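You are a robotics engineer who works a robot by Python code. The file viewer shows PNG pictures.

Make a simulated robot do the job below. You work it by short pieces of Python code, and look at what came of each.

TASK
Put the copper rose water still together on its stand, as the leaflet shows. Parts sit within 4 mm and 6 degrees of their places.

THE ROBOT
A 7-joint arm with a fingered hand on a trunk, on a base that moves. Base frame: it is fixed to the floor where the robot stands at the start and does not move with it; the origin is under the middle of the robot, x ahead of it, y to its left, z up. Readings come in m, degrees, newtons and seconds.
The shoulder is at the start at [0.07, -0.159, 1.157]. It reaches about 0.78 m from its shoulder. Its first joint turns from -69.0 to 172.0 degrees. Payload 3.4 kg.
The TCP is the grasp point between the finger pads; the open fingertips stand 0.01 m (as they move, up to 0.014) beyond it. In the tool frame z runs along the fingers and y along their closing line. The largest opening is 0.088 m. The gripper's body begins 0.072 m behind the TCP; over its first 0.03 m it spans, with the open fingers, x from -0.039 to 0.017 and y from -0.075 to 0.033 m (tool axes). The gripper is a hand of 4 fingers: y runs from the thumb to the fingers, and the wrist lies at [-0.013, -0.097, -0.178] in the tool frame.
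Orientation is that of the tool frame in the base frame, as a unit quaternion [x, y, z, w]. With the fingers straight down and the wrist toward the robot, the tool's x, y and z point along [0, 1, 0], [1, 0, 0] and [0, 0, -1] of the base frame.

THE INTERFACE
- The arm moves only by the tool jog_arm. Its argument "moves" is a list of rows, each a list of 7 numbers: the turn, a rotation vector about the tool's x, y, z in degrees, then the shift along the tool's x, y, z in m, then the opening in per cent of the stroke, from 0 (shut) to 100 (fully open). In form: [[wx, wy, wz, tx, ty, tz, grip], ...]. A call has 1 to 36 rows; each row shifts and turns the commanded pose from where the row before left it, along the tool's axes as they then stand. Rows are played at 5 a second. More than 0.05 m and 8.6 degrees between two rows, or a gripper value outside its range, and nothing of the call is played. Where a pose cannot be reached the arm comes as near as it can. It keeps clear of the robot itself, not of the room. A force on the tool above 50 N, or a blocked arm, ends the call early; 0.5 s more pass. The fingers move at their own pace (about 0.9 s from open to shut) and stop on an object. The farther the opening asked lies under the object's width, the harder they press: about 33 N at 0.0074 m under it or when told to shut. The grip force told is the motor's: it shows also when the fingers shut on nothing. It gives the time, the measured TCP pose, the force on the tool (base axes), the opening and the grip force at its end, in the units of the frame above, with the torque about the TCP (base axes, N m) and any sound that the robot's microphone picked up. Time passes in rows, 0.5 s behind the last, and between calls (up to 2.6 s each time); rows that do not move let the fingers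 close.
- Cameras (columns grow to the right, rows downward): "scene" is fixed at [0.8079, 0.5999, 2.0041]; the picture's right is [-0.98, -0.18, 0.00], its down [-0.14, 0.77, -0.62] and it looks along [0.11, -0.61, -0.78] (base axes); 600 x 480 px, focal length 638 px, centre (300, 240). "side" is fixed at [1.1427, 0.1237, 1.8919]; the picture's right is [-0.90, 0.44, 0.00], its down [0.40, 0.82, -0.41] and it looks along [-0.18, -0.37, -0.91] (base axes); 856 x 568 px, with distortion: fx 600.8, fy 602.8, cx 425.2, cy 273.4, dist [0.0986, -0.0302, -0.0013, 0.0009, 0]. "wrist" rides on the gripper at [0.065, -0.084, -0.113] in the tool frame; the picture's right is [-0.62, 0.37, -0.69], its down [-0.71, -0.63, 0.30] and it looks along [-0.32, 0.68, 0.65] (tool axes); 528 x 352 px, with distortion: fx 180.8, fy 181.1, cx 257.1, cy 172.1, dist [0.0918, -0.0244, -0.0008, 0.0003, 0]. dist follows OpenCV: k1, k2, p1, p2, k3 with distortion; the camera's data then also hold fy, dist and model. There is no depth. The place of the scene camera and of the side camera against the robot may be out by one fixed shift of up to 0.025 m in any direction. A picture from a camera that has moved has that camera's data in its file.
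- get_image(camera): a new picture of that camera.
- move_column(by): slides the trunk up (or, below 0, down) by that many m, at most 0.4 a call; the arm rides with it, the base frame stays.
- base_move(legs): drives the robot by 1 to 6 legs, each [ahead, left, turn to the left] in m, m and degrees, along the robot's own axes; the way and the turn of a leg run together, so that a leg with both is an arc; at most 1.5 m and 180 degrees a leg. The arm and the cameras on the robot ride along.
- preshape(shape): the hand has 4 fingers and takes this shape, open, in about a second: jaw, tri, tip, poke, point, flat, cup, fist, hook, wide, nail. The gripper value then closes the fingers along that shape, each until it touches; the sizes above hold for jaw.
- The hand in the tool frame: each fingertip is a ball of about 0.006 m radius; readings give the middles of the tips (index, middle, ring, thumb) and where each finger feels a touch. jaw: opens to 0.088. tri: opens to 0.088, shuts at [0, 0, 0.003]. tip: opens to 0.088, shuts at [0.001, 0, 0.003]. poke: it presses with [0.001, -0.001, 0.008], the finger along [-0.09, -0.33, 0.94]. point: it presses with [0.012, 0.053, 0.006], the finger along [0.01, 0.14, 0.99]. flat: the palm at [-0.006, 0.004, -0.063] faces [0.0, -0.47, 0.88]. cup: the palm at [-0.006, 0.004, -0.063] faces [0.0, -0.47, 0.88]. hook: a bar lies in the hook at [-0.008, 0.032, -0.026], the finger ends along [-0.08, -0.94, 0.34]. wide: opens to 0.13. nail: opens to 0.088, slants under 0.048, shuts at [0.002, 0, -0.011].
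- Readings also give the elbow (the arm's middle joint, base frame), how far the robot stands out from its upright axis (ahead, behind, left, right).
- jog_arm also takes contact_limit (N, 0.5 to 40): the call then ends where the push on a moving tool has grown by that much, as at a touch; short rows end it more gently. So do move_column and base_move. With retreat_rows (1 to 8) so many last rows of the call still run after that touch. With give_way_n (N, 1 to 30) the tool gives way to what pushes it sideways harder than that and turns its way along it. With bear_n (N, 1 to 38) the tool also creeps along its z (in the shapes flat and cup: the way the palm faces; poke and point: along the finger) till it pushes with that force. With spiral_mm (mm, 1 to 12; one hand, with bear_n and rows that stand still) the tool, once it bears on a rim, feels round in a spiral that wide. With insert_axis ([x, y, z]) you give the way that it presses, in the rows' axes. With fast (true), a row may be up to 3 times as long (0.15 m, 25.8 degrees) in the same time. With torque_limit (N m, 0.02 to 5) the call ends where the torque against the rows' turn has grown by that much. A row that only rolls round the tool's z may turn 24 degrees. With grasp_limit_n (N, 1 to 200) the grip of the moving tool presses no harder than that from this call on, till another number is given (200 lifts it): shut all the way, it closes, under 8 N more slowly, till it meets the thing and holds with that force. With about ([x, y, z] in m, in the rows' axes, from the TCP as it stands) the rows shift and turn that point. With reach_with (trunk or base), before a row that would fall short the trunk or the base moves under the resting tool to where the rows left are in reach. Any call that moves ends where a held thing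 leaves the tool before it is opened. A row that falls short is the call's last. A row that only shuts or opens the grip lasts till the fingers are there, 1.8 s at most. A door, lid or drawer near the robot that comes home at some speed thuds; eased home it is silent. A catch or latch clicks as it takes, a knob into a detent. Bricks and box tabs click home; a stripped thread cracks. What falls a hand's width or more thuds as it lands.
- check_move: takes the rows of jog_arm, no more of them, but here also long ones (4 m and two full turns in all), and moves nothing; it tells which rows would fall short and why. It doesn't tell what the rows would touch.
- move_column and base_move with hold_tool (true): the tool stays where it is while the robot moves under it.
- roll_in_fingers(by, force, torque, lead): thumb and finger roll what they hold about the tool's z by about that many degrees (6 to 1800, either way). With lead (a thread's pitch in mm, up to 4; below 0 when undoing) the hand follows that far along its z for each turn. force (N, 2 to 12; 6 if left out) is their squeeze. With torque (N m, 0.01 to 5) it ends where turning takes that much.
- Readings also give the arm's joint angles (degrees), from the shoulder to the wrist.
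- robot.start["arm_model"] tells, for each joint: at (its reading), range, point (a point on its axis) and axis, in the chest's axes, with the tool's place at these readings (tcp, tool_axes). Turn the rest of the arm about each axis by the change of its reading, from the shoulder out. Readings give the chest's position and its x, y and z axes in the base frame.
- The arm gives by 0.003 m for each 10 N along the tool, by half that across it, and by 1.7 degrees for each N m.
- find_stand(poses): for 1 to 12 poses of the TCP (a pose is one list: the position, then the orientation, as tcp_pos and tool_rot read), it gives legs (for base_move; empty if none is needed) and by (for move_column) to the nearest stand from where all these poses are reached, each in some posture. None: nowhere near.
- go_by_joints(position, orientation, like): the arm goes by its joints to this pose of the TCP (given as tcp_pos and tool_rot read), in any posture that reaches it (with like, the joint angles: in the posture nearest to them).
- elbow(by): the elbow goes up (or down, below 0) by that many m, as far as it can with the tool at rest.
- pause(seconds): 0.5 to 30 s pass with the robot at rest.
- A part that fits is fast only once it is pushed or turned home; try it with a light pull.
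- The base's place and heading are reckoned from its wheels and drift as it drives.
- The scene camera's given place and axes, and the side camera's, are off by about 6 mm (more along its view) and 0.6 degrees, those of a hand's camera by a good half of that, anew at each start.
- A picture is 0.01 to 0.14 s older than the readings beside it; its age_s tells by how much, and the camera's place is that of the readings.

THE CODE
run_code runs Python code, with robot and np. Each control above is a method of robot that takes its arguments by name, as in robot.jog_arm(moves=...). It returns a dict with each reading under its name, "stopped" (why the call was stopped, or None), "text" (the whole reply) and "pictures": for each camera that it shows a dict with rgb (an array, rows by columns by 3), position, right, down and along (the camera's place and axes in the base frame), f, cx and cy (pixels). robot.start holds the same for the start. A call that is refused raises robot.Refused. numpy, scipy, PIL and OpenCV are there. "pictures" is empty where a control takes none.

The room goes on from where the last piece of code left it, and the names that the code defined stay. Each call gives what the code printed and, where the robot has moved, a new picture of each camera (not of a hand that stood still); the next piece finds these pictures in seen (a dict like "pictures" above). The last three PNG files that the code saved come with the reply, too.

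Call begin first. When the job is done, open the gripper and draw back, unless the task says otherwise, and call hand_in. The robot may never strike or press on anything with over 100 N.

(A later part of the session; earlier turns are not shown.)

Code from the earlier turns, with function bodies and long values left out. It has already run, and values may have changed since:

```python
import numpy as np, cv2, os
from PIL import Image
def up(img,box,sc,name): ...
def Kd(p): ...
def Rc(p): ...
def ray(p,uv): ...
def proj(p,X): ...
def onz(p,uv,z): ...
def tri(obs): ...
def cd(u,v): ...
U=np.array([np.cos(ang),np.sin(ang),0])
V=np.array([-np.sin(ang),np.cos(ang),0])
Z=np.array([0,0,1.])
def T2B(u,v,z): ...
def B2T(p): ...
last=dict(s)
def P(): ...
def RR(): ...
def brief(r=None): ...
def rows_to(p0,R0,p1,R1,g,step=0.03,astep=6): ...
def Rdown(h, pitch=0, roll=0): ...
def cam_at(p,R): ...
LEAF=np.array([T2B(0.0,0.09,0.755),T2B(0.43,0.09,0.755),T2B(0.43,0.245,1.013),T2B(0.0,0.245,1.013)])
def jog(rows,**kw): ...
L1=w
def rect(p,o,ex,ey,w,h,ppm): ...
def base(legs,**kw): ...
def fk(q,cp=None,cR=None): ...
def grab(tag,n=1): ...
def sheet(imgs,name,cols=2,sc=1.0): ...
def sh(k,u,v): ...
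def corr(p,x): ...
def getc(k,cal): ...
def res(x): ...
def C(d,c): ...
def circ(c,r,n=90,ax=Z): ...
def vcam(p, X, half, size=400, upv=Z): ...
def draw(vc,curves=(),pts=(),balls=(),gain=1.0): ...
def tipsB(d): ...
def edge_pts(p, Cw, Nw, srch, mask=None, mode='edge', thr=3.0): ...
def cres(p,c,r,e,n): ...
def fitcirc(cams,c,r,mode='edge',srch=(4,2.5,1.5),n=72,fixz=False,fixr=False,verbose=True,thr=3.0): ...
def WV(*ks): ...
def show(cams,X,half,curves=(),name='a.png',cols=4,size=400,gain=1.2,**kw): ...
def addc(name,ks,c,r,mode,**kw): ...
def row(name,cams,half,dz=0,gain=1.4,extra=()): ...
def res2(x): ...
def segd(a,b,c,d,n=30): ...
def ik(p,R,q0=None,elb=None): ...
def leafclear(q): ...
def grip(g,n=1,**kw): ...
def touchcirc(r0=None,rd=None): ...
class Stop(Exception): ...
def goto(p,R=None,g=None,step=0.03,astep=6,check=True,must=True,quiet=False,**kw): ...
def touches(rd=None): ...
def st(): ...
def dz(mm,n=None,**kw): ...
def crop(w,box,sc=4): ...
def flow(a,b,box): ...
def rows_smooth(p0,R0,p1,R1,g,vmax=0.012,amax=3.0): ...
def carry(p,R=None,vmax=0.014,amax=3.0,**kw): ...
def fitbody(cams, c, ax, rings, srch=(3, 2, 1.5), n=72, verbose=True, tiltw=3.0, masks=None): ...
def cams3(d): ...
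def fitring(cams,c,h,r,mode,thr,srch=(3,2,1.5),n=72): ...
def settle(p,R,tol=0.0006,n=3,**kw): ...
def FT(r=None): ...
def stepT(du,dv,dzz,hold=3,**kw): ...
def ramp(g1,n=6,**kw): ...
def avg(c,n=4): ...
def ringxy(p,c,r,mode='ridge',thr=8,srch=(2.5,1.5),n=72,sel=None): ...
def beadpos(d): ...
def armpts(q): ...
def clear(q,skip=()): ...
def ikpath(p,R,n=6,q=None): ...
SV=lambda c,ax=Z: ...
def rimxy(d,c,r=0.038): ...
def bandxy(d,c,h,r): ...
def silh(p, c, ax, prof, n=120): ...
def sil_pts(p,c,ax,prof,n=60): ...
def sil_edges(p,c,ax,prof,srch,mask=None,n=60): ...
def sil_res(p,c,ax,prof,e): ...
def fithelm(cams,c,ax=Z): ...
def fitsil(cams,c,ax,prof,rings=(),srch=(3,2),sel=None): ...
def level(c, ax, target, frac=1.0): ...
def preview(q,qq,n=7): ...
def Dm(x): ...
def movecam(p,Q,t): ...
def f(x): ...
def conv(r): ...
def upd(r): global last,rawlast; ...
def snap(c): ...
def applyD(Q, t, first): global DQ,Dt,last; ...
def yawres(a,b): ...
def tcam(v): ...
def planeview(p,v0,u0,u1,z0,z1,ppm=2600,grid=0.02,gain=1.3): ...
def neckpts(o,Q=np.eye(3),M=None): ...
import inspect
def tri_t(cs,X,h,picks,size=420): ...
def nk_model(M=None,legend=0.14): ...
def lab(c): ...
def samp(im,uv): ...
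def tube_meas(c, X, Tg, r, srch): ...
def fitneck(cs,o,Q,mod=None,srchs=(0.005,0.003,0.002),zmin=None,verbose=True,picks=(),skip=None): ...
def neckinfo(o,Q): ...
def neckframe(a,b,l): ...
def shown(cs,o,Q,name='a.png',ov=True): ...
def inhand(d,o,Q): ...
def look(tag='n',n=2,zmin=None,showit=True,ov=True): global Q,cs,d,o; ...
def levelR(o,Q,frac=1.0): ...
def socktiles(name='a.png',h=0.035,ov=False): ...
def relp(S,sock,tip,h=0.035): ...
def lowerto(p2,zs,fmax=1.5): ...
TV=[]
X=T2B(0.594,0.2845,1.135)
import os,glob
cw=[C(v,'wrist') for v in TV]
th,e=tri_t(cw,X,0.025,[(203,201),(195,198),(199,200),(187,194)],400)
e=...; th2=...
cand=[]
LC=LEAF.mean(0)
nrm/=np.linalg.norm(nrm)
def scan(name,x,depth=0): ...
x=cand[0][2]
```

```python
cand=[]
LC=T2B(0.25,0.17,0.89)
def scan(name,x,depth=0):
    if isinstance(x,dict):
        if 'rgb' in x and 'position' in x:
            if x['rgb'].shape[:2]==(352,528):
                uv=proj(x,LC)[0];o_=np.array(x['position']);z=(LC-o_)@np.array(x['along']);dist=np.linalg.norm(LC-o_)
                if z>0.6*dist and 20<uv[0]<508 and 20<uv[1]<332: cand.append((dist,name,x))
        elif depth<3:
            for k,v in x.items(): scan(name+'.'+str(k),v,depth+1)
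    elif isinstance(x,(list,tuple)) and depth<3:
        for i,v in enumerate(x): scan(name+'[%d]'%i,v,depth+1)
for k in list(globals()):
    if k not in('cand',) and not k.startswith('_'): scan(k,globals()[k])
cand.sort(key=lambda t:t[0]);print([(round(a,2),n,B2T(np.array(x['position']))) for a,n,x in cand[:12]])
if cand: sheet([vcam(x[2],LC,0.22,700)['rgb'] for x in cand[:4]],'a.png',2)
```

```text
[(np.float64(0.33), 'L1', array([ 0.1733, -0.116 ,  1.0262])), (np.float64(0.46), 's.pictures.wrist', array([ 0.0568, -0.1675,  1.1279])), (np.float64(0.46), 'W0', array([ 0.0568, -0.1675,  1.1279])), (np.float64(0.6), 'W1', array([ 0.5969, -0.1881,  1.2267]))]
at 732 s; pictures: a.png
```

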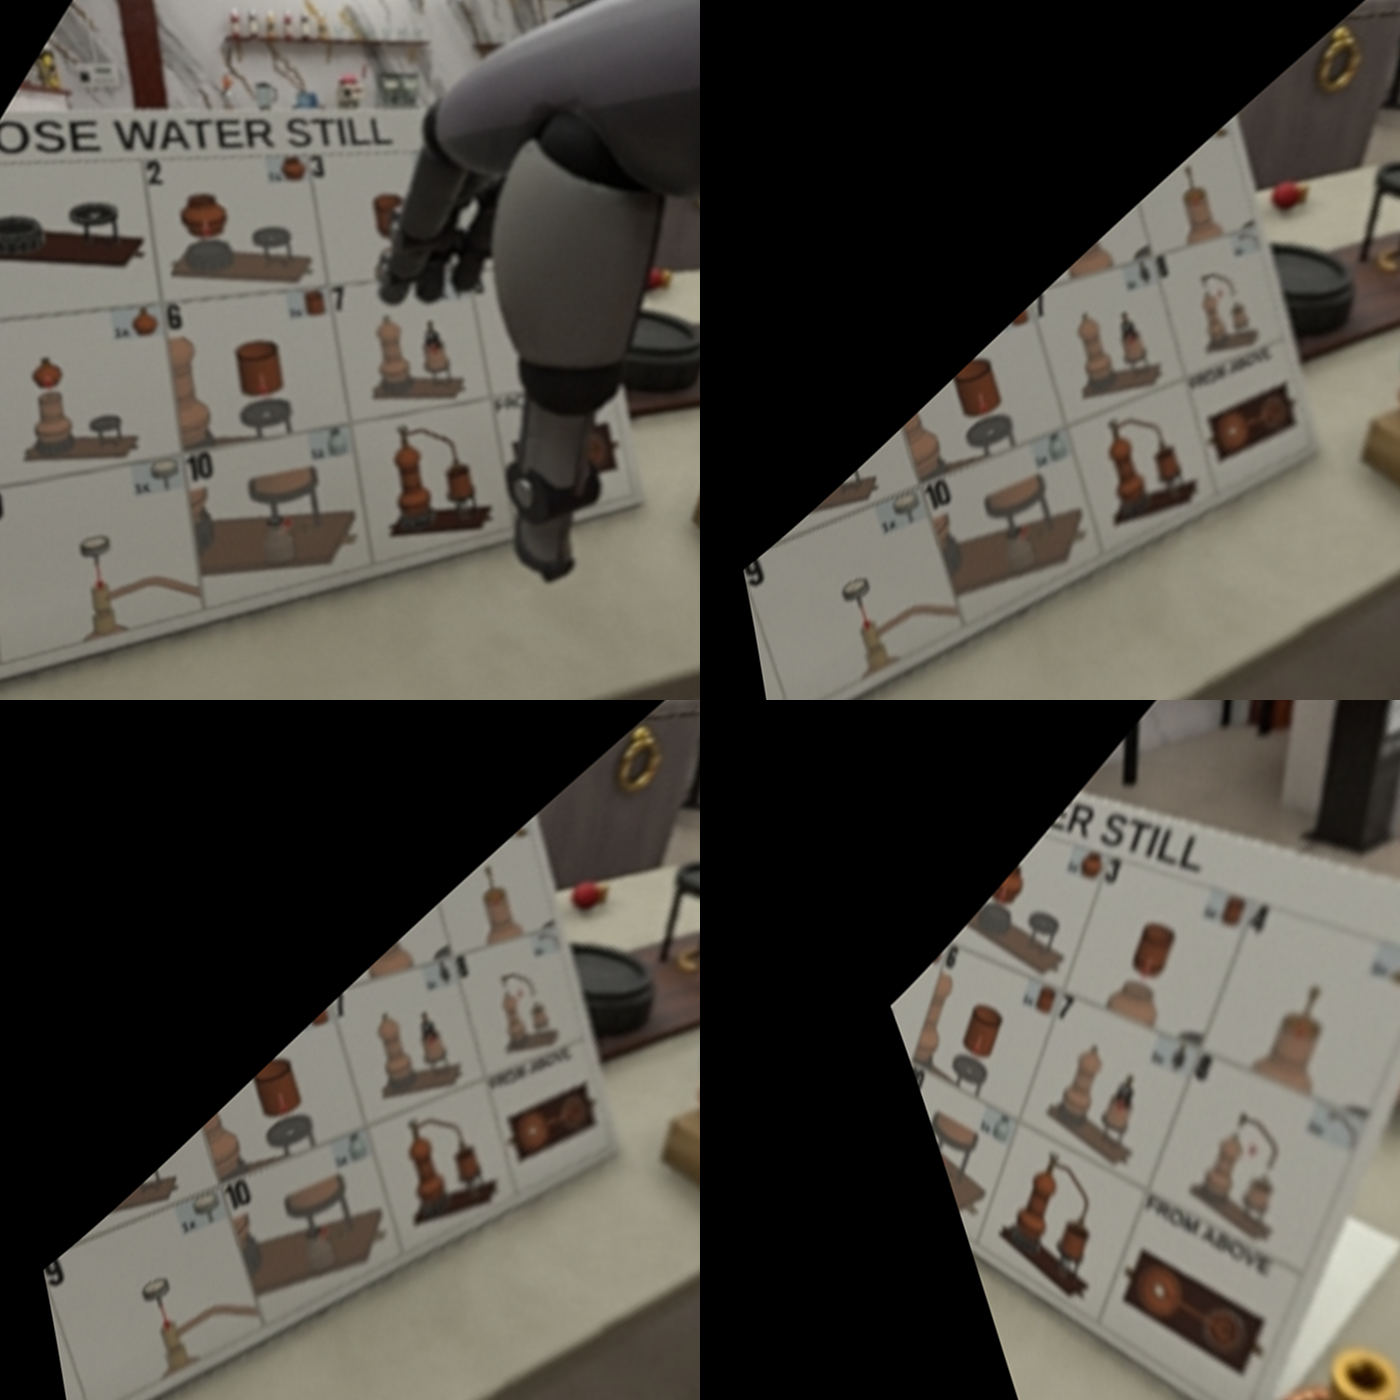

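```python
vc=vcam(L1,LC,0.22,700)
def ptof(vc,uv,dist): o_,v=ray(vc,uv);return o_+v*dist
t=[vcam(L1,ptof(vc,(105,590),0.3),0.045,700)['rgb'],vcam(L1,ptof(vc,(280,520),0.3),0.06,700)['rgb']]
t=[np.clip((x.astype(float)-30)*1.7,0,255).astype(np.uint8) for x in t]
sheet(t,'a.png',2)
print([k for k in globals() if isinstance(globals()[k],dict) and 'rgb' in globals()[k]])
```

```text
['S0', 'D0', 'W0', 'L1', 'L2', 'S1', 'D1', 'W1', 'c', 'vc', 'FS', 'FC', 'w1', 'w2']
at 732 s; pictures: a.png
```

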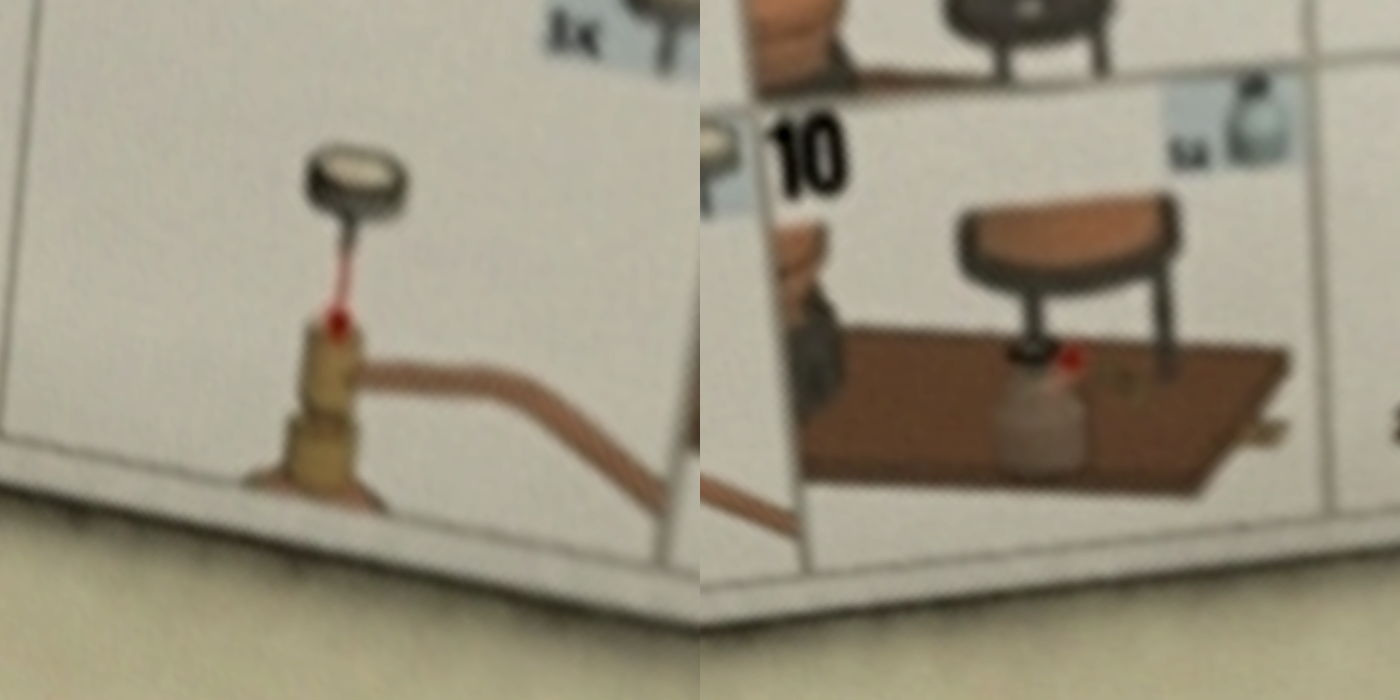

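```python
R0=Rdown(54.9)
goto(T2B(0.60,0.15,1.17),R0,step=0.025)
goto(T2B(0.60,0.10,0.98),R0,step=0.025)
HV=[grab('thermo',2)]
for p,R in [(T2B(0.595,0.054,0.90),R0),(T2B(0.57,0.07,0.885),Rdown(35)),(T2B(0.595,0.054,0.86),R0)]:
    goto(p,R,step=0.012,astep=4);HV.append(grab('thermo',2))
X=T2B(0.595,0.054,0.815)
sheet([draw(vcam(C(v,'wrist'),X,0.03,400),gain=1.0) for v in HV]+[draw(vcam(C(TV[0],c),X,0.03,400),gain=1.0) for c in('side','scene')],'a.png',3)
print(last['joint angles'])
```

```text
at [0.6006 0.1489 1.1698] err mm [0.2 1.2 0.2] deg 0.2 stop None F [1.1, 0.0, 0.0] 
at [0.6007 0.103  0.9786] err mm [-2.3 -2.   1.4] deg 0.2 stop None F [0.8, 0.6, 0.3] 
at [0.5949 0.0529 0.8999] err mm [0.7 0.9 0.1] deg 0.2 stop None F [0.0, -1.1, -0.1] 
at [0.57   0.0705 0.8866] err mm [-0.3 -0.4 -1.6] deg 0.3 stop None F [-0.4, 1.2, -0.4] 
at [0.5946 0.0544 0.8594] err mm [ 0.1 -0.6  0.6] deg 0.4 stop None F [0.4, -0.3, 0.5] 
[104.1, 39.2, 37.2, 125.4, -154.2, -57.6, 117.7]
at 743 s; pictures: scene, wrist, side, a.png
```

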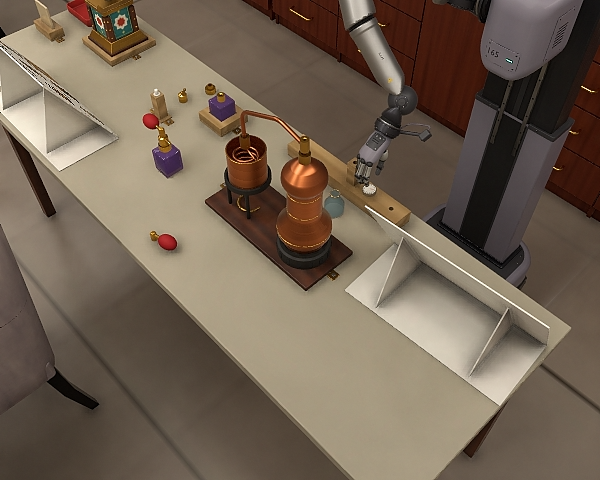

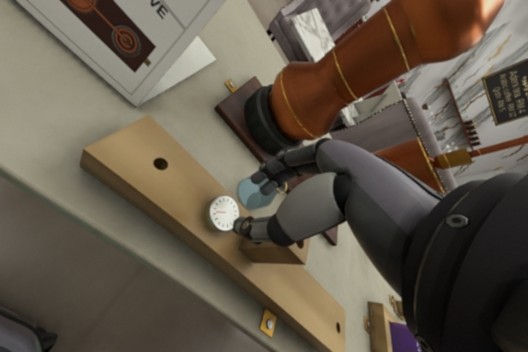

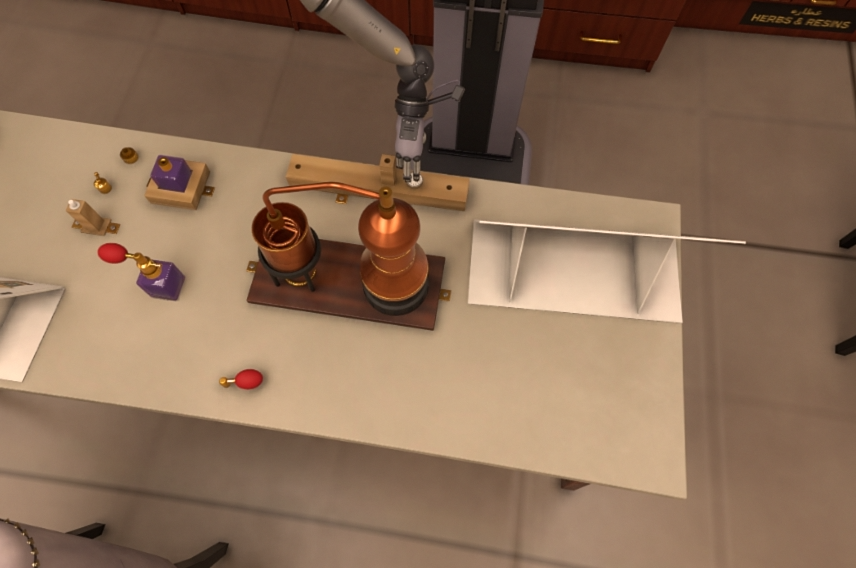

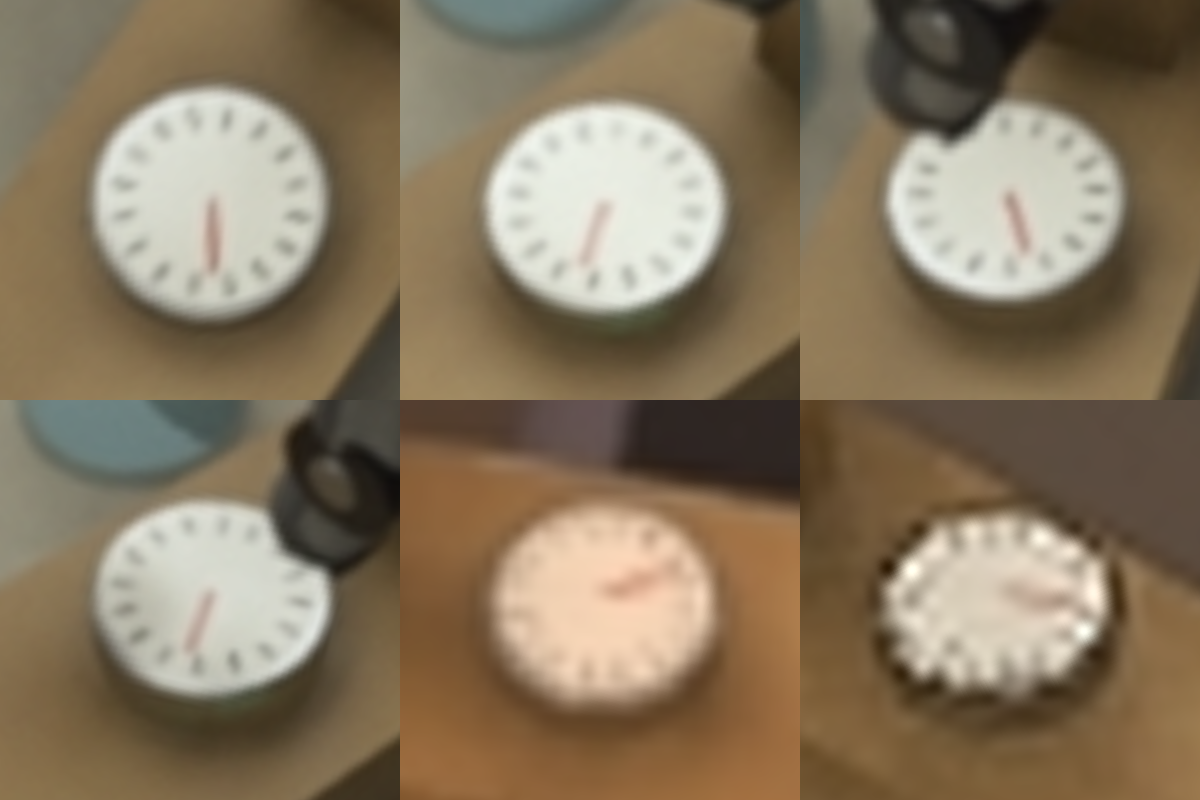

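```python
cw=[C(v,'wrist') for v in HV]
tc,e=tri_t(cw,X,0.03,[(211,203),(205,205),(206,199),(212,198)],400);print(B2T(tc),e)
tc2,e=tri_t(cw+[C(TV[0],'side'),C(TV[0],'scene')],X,0.03,[(211,203),(205,205),(206,199),(212,198),(204,202),(199,202)],400);print(B2T(tc2),e)
ramp(62,3)
```

```text
[0.5954 0.0526 0.8157] [0.4 0.5 0.5 0.9]
[0.5956 0.0533 0.8142] [0.8 0.3 0.4 1.3 1.2 0.4]
t 745.1 [0.5941 0.0547 0.8596] F [-0.06, -0.06, -0.11] M [0.01, -0.02, 0.0] open 0.0553 gf 0.0 
  tips [[0.0082, 0.0326, 0.0038], [-0.0077, 0.0332, 0.0041], [-0.0209, -0.0062, -0.0477], [0.0003, -0.0335, 0.0031]] 
  touch None
at 745 s; pictures: scene, wrist, side
```

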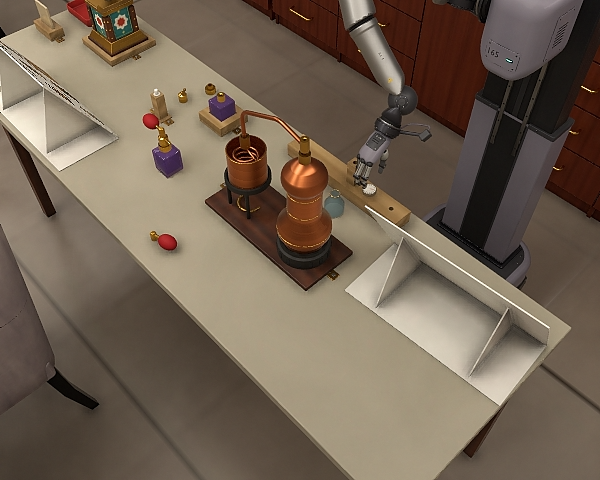

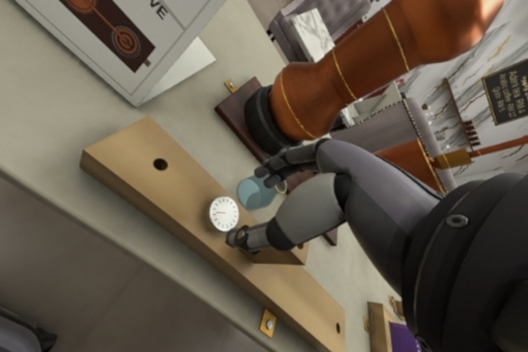

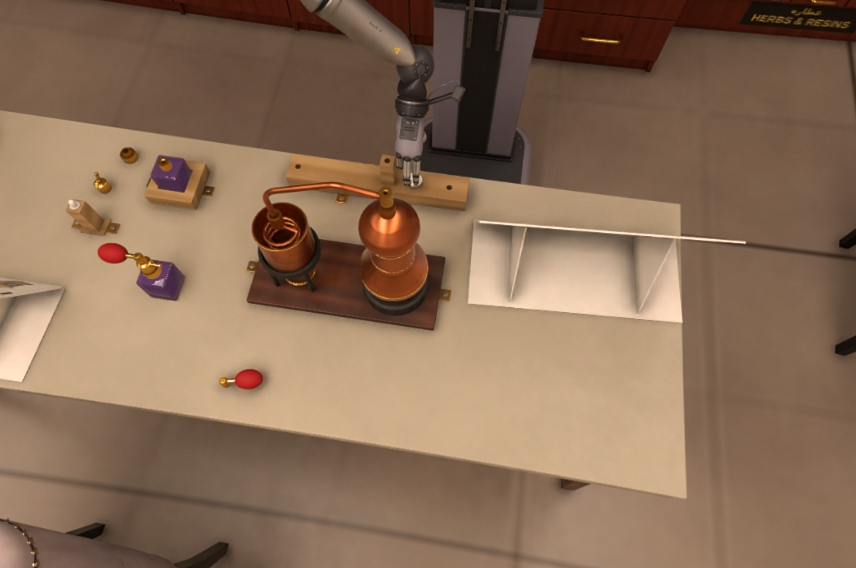

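```python
ramp(56,2)
pg=T2B(0.5953,0.0525,0.8145)
goto(pg+0.012*Z,R0,step=0.008)
settle(pg+0.012*Z,R0,n=2)
goto(pg,R0,step=0.003,contact_limit=4,must=False)
settle(pg,R0,n=2,contact_limit=4)
d=grab('th0',2);st()
sheet([draw(vcam(c,T2B(0.5955,0.053,0.815),0.05,420),gain=1.2) for c in cams3(d)],'a.png',3)
```

```text
t 746.1 [0.5941 0.0547 0.8604] F [-0.07, -0.14, -0.06] M [-0.03, 0.01, -0.01] open 0.0497 gf 0.1 
  tips [[0.007, 0.0307, 0.0038], [-0.0072, 0.0303, 0.003], [-0.0213, -0.0064, -0.046], [0.0002, -0.0313, 0.0033]] 
  touch None 
at [0.5963 0.0515 0.8265] err mm [-0.2  1.4  0. ] deg 0.3 stop None F [0.6, 0.1, 0.0] 
settled [0.5963 0.0541 0.8246] err [-1.7 -0.7  1.9] deg 0.4
at [0.595  0.0526 0.8164] err mm [ 0.2 -0.2 -1.9] deg 0.4 stop None F [-0.2, 0.1, 0.1] 
settled [0.5955 0.0528 0.8146] err [-0.3 -0.1 -0.1] deg 0.2
t 751.2 [0.5955 0.0526 0.8144] F [-0.15, -0.05, 0.41] M [0.0, 0.01, 0.0] open 0.0497 gf 0.1 
  tips [[0.0065, 0.0299, 0.0041], [-0.0072, 0.0303, 0.003], [-0.0213, -0.0064, -0.046], [0.0002, -0.0313, 0.0033]] 
  touch None
at 751 s; pictures: scene, wrist, side, a.png
```

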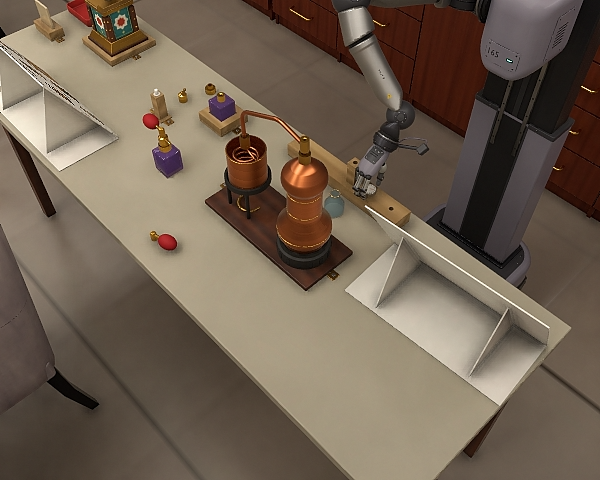

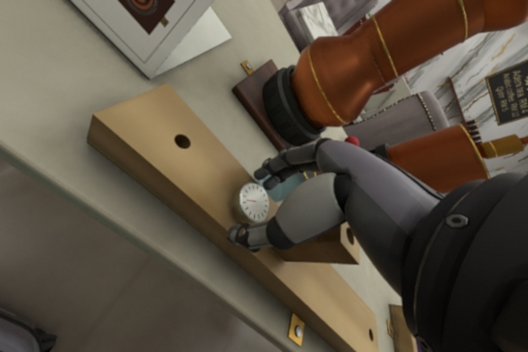

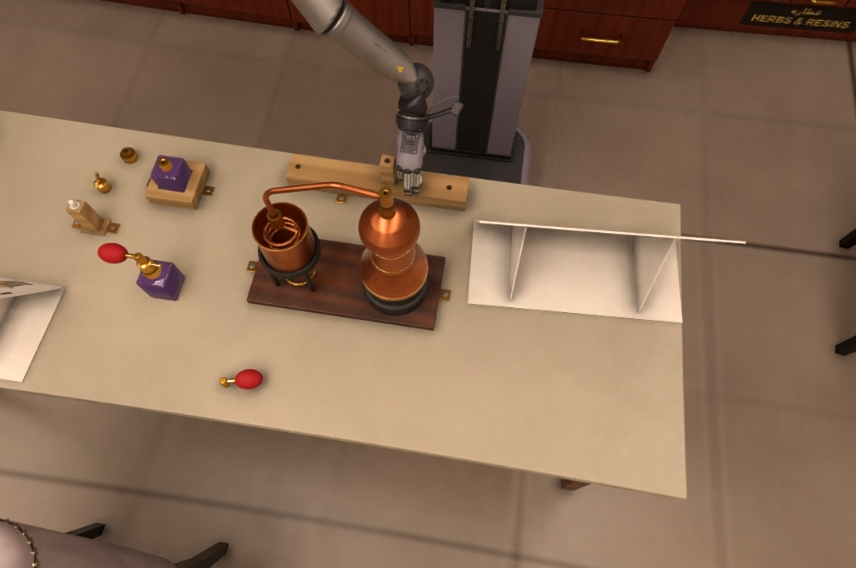

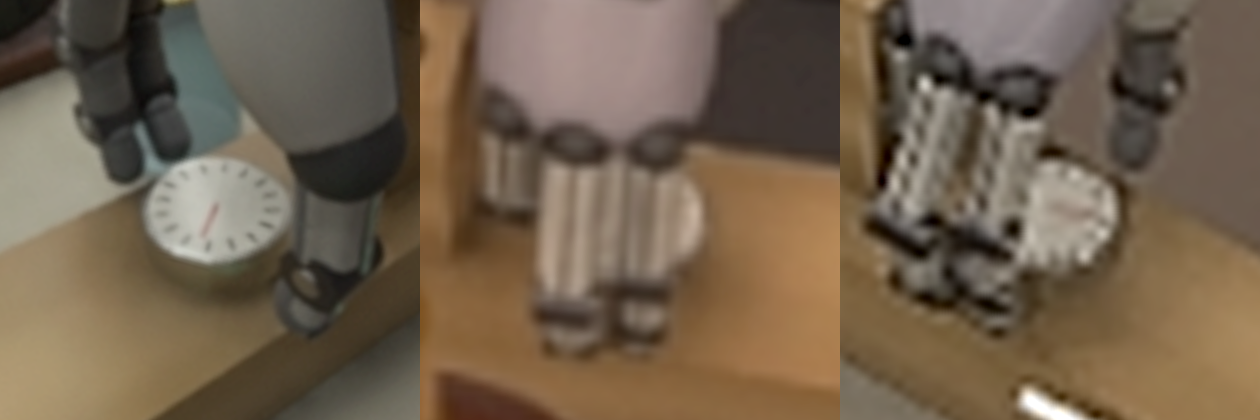

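```python
stepT(0,0,-1.0,hold=3)
grip(44,2,grasp_limit_n=6)
grip(25,5,grasp_limit_n=6)
upd(robot.pause(seconds=1));st()
d=grab('th1',2)
sheet([draw(vcam(c,T2B(0.5955,0.053,0.815),0.05,420),gain=1.2) for c in cams3(d)],'a.png',3)
```

```text
[0.5958 0.0525 0.8117] [-0.4  0.6  0. ] [ 0.01 -0.03 -0.01] 
grip 44 open 0.0386 gf 0.0 tips [[0.0071, 0.0259, 0.0041], [-0.0068, 0.0248, 0.0028], [-0.0206, -0.0063, -0.047], [-0.0005, -0.0266, 0.0032]] F [0.5, 0.0, 0.6] None {}
grip 25 open 0.0317 gf 6.2 tips [[0.0074, 0.0209, 0.0031], [-0.0072, 0.0215, 0.0033], [-0.021, -0.0058, -0.0519], [-0.0003, -0.0224, 0.002]] F [0.5, -0.8, 0.6] None {'touch': [[0.0044, 0.0165, 0.0021], [-0.0059, 0.0168, 0.0033], None, [0.0, -0.0184, 0.0018]]}
t 755.5 [0.5958 0.0525 0.8117] F [0.19, 0.04, 0.13] M [0.0, -0.04, 0.04] open 0.0314 gf 6.1 
  tips [[0.0074, 0.0209, 0.0031], [-0.0072, 0.0215, 0.0033], [-0.0211, -0.0035, -0.0548], [-0.0003, -0.0224, 0.002]] 
  touch [[0.0052, 0.0163, 0.0033], [-0.006, 0.017, 0.0035], None, [-0.0001, -0.018, 0.0017]]
at 756 s; pictures: scene, wrist, side, a.png
```

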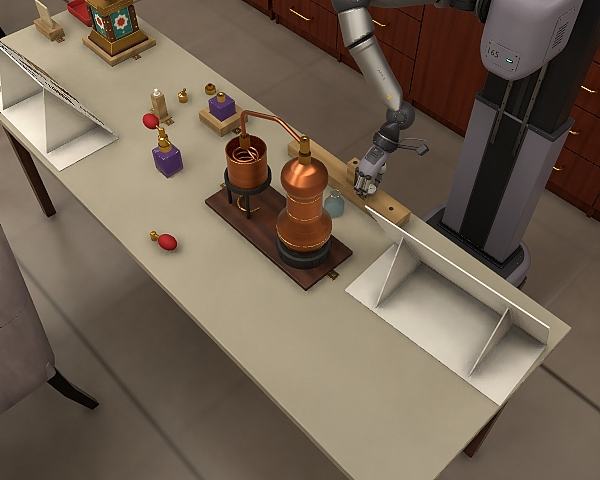

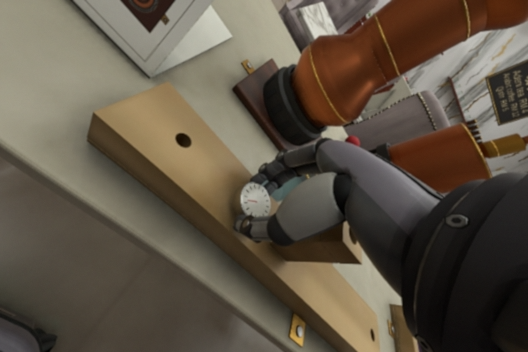

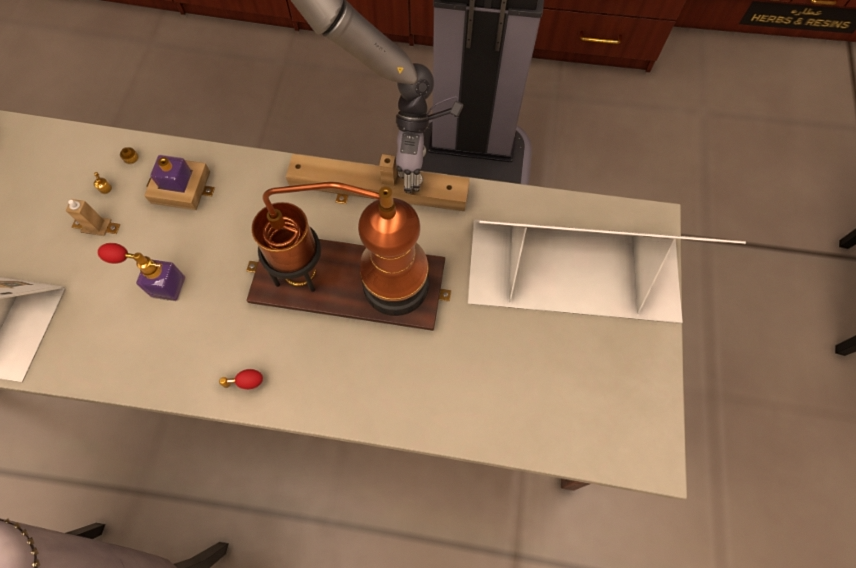

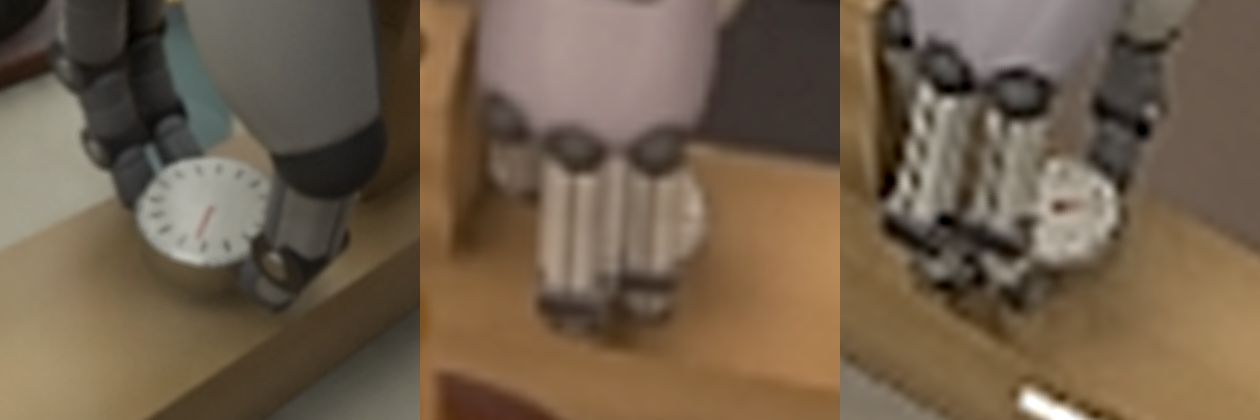

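```python
dT1=d
p0=P().copy()
for i in range(5):
    e=p0-P();stepT(np.clip(e@U*1000,-1,1)*0.6,np.clip(e@V*1000,-1,1)*0.6,3,hold=1)
st()
carry(p0+0.05*Z,R0,vmax=0.004)
d=grab('th2',2);st()
sheet([draw(vcam(c,P()-0.008*Z,0.05,420),gain=1.2) for c in cams3(d)],'a.png',3)
```

```text
[0.5964 0.0522 0.8168] [ 1.   0.2 -0.5] [ 0.    0.   -0.06] 
[0.5955 0.0519 0.8191] [ 0.6 -0.5 -0.6] [-0.02  0.03 -0.03] 
[0.5957 0.0514 0.8218] [-0.8 -0.2  0.8] [0.02 0.02 0.01] 
[0.5959 0.0532 0.8249] [-0.1  0.3 -0.3] [-0.01 -0.01  0.02] 
[0.595  0.0516 0.8268] [ 0.3  0.8 -0.8] [ 0.    0.   -0.01] 
t 759.1 [0.595  0.0516 0.8268] F [0.7, 0.5, -0.8] M [0.0, 0.0, -0.01] open 0.0307 gf 6.3 
  tips [[0.0074, 0.0209, 0.0031], [-0.0072, 0.0215, 0.0033], [-0.0211, -0.0035, -0.0548], [-0.0003, -0.0224, 0.002]] 
  touch [[0.0045, 0.016, 0.0032], [-0.0059, 0.0168, 0.0035], None, [0.0003, -0.0182, 0.0018]] 
at [0.5964 0.0522 0.862 ] err mm [-0.3  0.6 -0.3] deg 0.4 F [0.1, 0.5, -1.2] open 0.0315 gf 5.5 J [104.7, 40.1, 37.1, 126.1, -154.5, -57.3, 116.9] 
t 762.7 [0.5964 0.0522 0.8621] F [0.31, 0.15, -0.49] M [0.02, 0.01, -0.02] open 0.0315 gf 5.4 
  tips [[0.0074, 0.0209, 0.0031], [-0.0072, 0.0215, 0.0033], [-0.0211, -0.0035, -0.0548], [-0.0003, -0.0224, 0.002]] 
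  touch [[0.0055, 0.0173, 0.0028], [-0.0056, 0.0167, 0.0026], None, [0.0005, -0.0169, 0.0024]]
at 763 s; pictures: scene, wrist, side, a.png
```

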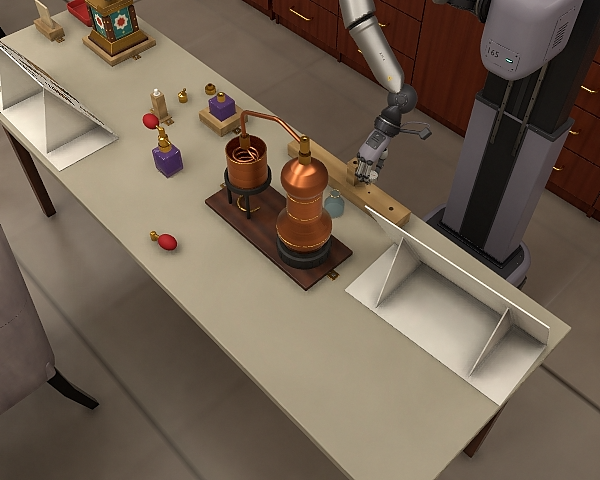

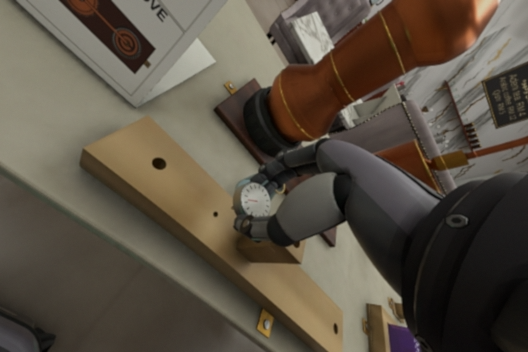

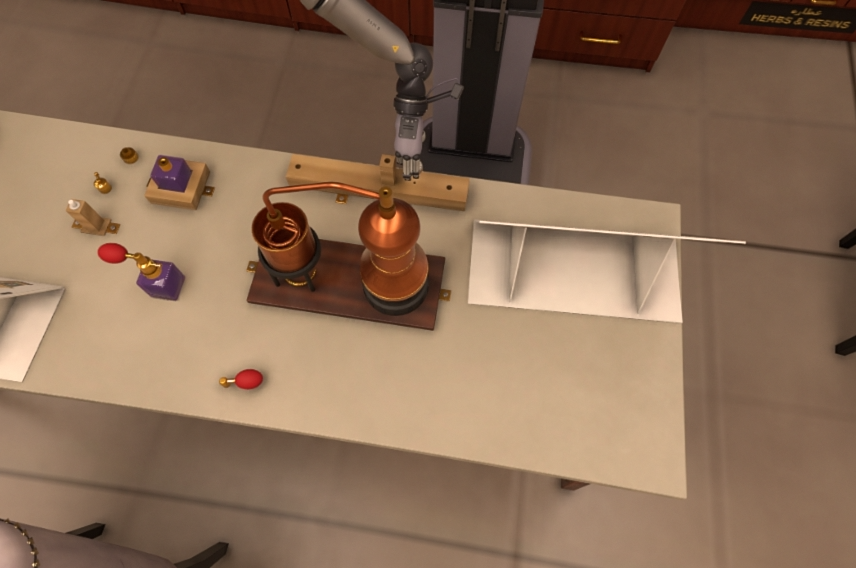

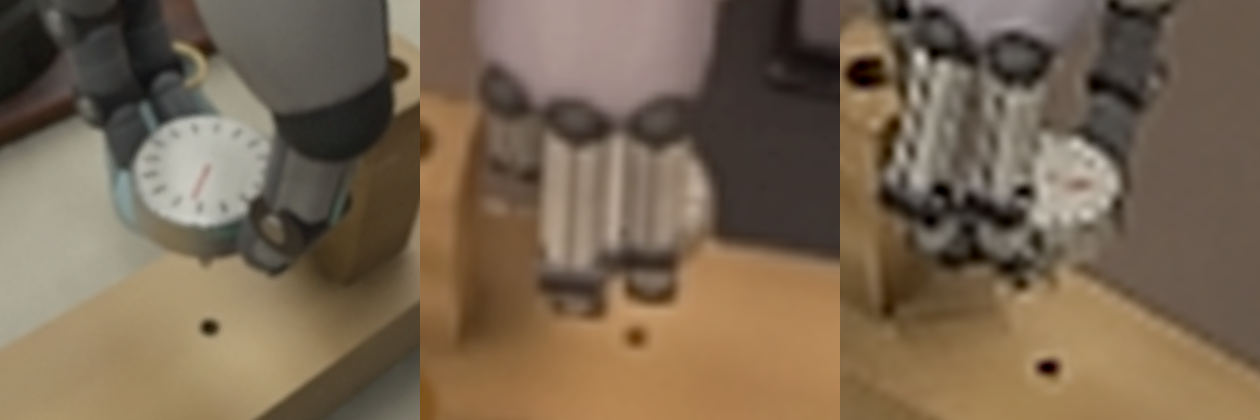

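```python
dT2=d;cs=cams3(d);Xc=d['p']-0.008*Z
dc,e=tri_t(cs,Xc,0.05,[(203,170),None,(224,186)]);print('dial',d['R'].T@(dc-d['p']),e)
tp,e=tri_t(cs,Xc,0.05,[(205,263),None,(180,281)]);print('tip',d['R'].T@(tp-d['p']),e)
hole,e=tri_t(cs,Xc,0.05,[(209,327),(215,336),(207,367)]);print('rack hole',B2T(hole),e)
carry(T2B(0.60,0.12,1.05),R0,vmax=0.014)
carry(T2B(0.597,0.20,1.19),R0,vmax=0.014)
d=grab('th3',3);st()
sheet([draw(vcam(c,P()-0.012*Z,0.035,420),gain=1.2) for c in cams3(dT2)[:0]+cams3(d)],'a.png',3)
```

```text
dial [ 0.0031  0.0007 -0.0046] [1.9 1.9]
tip [-0.0036  0.0044  0.033 ] [2.2 2.2]
rack hole [0.5959 0.0537 0.8012] [1.1 1.1 0.3]
at [0.5984 0.1201 1.0497] err mm [ 1.3 -1.   0.3] deg 0.3 F [-1.1, 0.6, 0.5] open 0.0315 gf 6.1 J [135.5, 42.3, 42.4, 121.1, -108.5, -52.2, 83.4] 
at [0.5983 0.1999 1.1912] err mm [-1.   0.8 -1.2] deg 0.5 F [0.7, -1.1, 0.2] open 0.0315 gf 5.9 J [137.9, 34.5, 53.8, 91.7, -81.5, -60.4, 53.0] 
t 772.6 [0.5981 0.1999 1.1912] F [-0.37, 0.29, -0.26] M [0.0, 0.03, -0.01] open 0.0315 gf 6.1 
  tips [[0.0074, 0.0209, 0.0031], [-0.0072, 0.0215, 0.0033], [-0.0211, -0.0035, -0.0548], [-0.0003, -0.0224, 0.002]] 
  touch [[0.0061, 0.0167, 0.0026], [-0.0061, 0.017, 0.003], None, [0.0007, -0.0172, 0.0021]]
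at 773 s; pictures: scene, wrist, side, a.png
```

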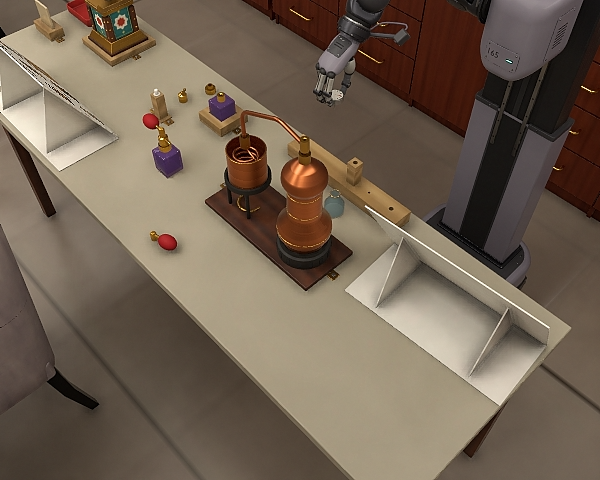

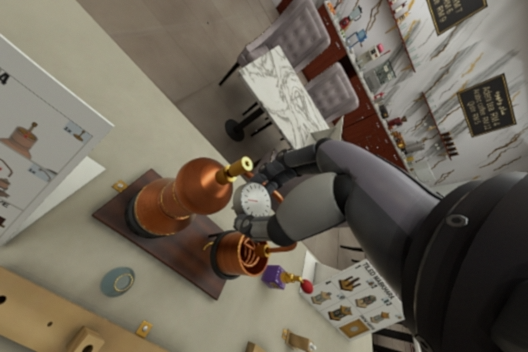

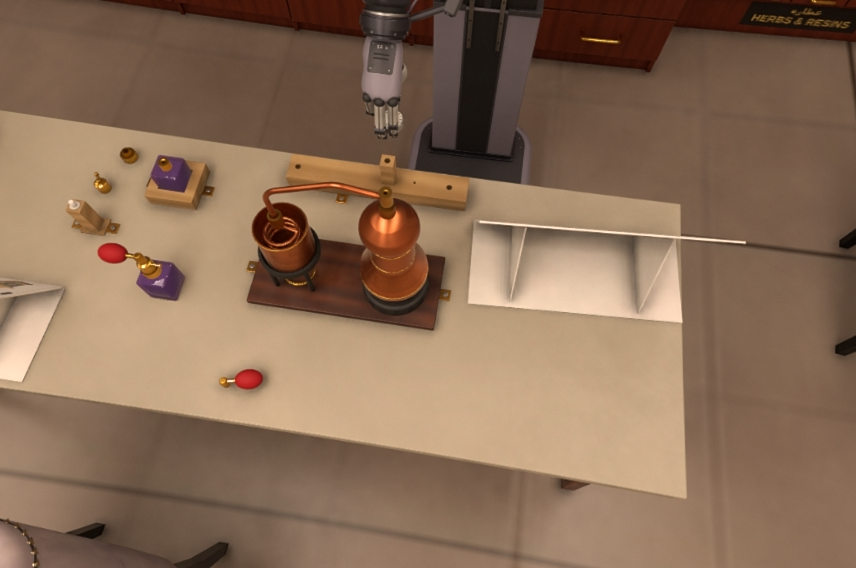

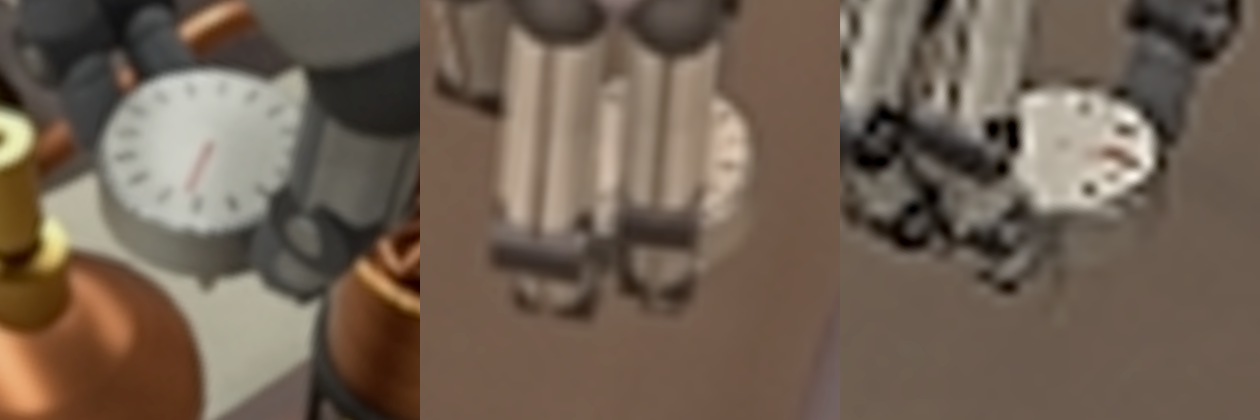

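```python
cs=cams3(d);Xc=d['p']-0.012*Z
def on_axis(c,Xc,h,uv,d,size=420):
    o_,v=ray(vcam(c,Xc,h,size),uv);o_=d['R'].T@(o_-d['p']);v=d['R'].T@v;t=-(o_[:2]@v[:2])/(v[:2]@v[:2]);return o_+t*v
print('tip',on_axis(cs[0],Xc,0.035,(208,287),d),'dial',on_axis(cs[0],Xc,0.035,(208,150),d))
print('tip scene',on_axis(cs[2],Xc,0.035,(220,315),d),'dial',on_axis(cs[2],Xc,0.035,(237,152),d))
pt=T2B(0.594,0.285,1.172)
carry(pt+0.008*Z,R0,vmax=0.008)
carry(pt,R0,vmax=0.003)
settle(pt,R0,n=3)
d=grab('th4',3);cs=cams3(d)
Xh=T2B(0.594,0.285,1.142)
sheet([draw(vcam(c,Xh,0.03,420),gain=1.2) for c in cs]+[draw(vcam(c,Xh,0.03,420),[np.array([P()+RR()@[0,0,z] for z in np.arange(-0.003,0.03,0.003)]),circ(T2B(0.594,0.285,1.134),0.010)],gain=1.2) for c in cs],'a.png',3)
```

```text
tip [0.0002 0.0001 0.0329] dial [ 0.0003  0.0002 -0.0019]
tip scene [ 0.0014 -0.0013  0.0346] dial [ 0.0033 -0.003  -0.0005]
at [0.5927 0.285  1.1793] err mm [ 1.  -0.7  0.7] deg 0.3 F [-0.1, -0.6, -1.4] open 0.0291 gf 5.7 J [125.2, 22.3, 55.6, 63.3, -74.6, -58.4, 37.8] 
at [0.5961 0.2843 1.1728] err mm [-1.4  1.8 -0.8] deg 0.6 F [-0.5, 0.2, -0.3] open 0.0291 gf 5.5 J [124.9, 22.3, 55.1, 63.8, -74.7, -58.1, 38.0] 
settled [0.5926 0.2838 1.1725] err [ 1.8  0.2 -0.5] deg 0.3
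at 780 s; pictures: scene, wrist, side, a.png
```

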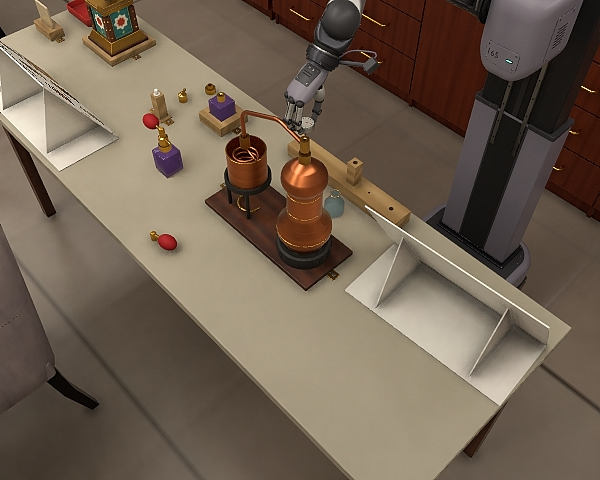

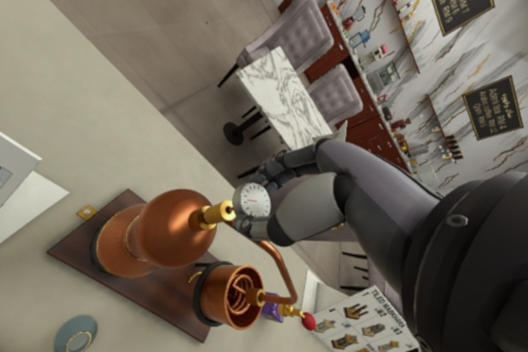

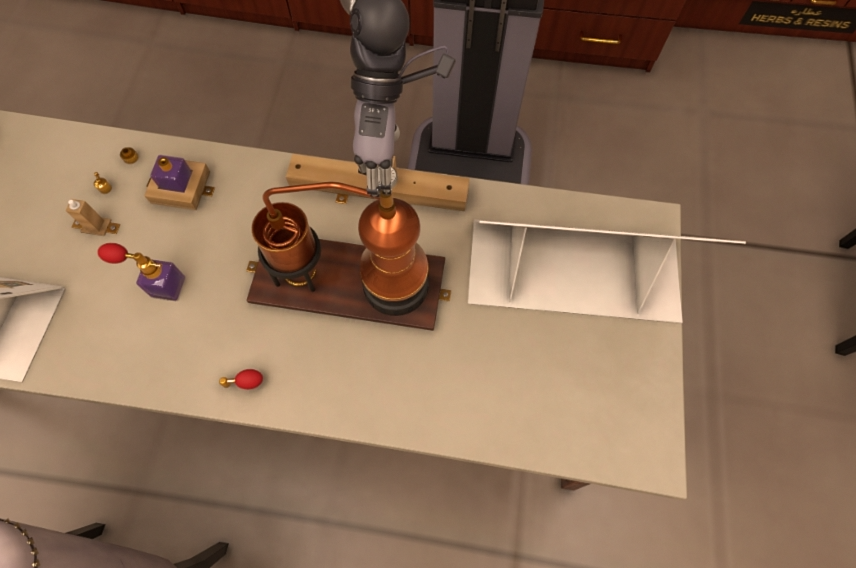

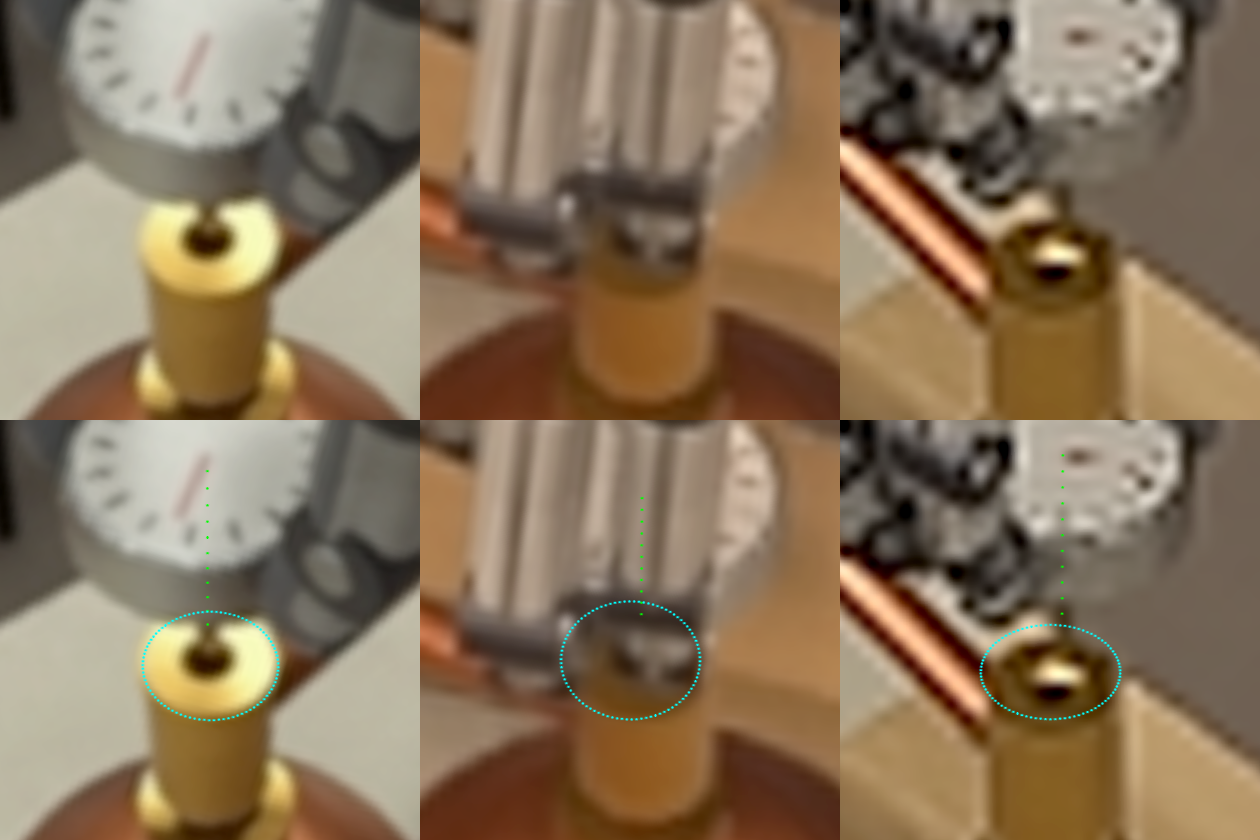

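```python
p2=T2B(0.594,0.285,1.17)
stepT(1.2,1.0,-1.0,hold=3)
lowerto(p2,1.171-np.arange(1,7)*0.002,0.9)
d=grab('th5',3);cs=cams3(d);st()
sheet([draw(vcam(c,Xh,0.03,420),gain=1.2) for c in cs],'a.png',3)
```

```text
[0.5948 0.2864 1.17  ] [ 0.1  0.3 -0.2] [ 0.02  0.03 -0.01] 
[0.5945 0.2841 1.1706] [ 0.3 -0.3 -0.6] [ 0.03  0.01 -0.02] 
[0.5949 0.2861 1.1673] [-0.1 -0.1 -0.1] [ 0.01 -0.03  0.02] 
[0.5948 0.2847 1.1631] [-0.2 -0.3 -0.4] [-0.02 -0.02 -0.01] 
[0.5949 0.2847 1.1629] [ 0.1 -0.2 -0.2] [ 0.01 -0.02  0.02] 
[0.5934 0.2846 1.1624] [ 0.2 -0.2  0. ] [-0.   -0.01 -0.01] 
[0.5933 0.286  1.1584] [0.2 0.3 0. ] [-0.   -0.01  0.01] 
t 786.0 [0.5933 0.286  1.1584] F [0.24, -0.01, -0.11] M [-0.02, 0.02, 0.01] open 0.0307 gf 6.3 
  tips [[0.0072, 0.0203, 0.0025], [-0.008, 0.0212, 0.0034], [-0.0211, -0.0035, -0.0548], [-0.0003, -0.0224, 0.0024]] 
  touch [[0.0055, 0.0155, 0.003], [-0.0067, 0.0171, 0.0029], None, [0.0005, -0.0178, 0.0015]]
at 786 s; pictures: scene, wrist, side, a.png
```

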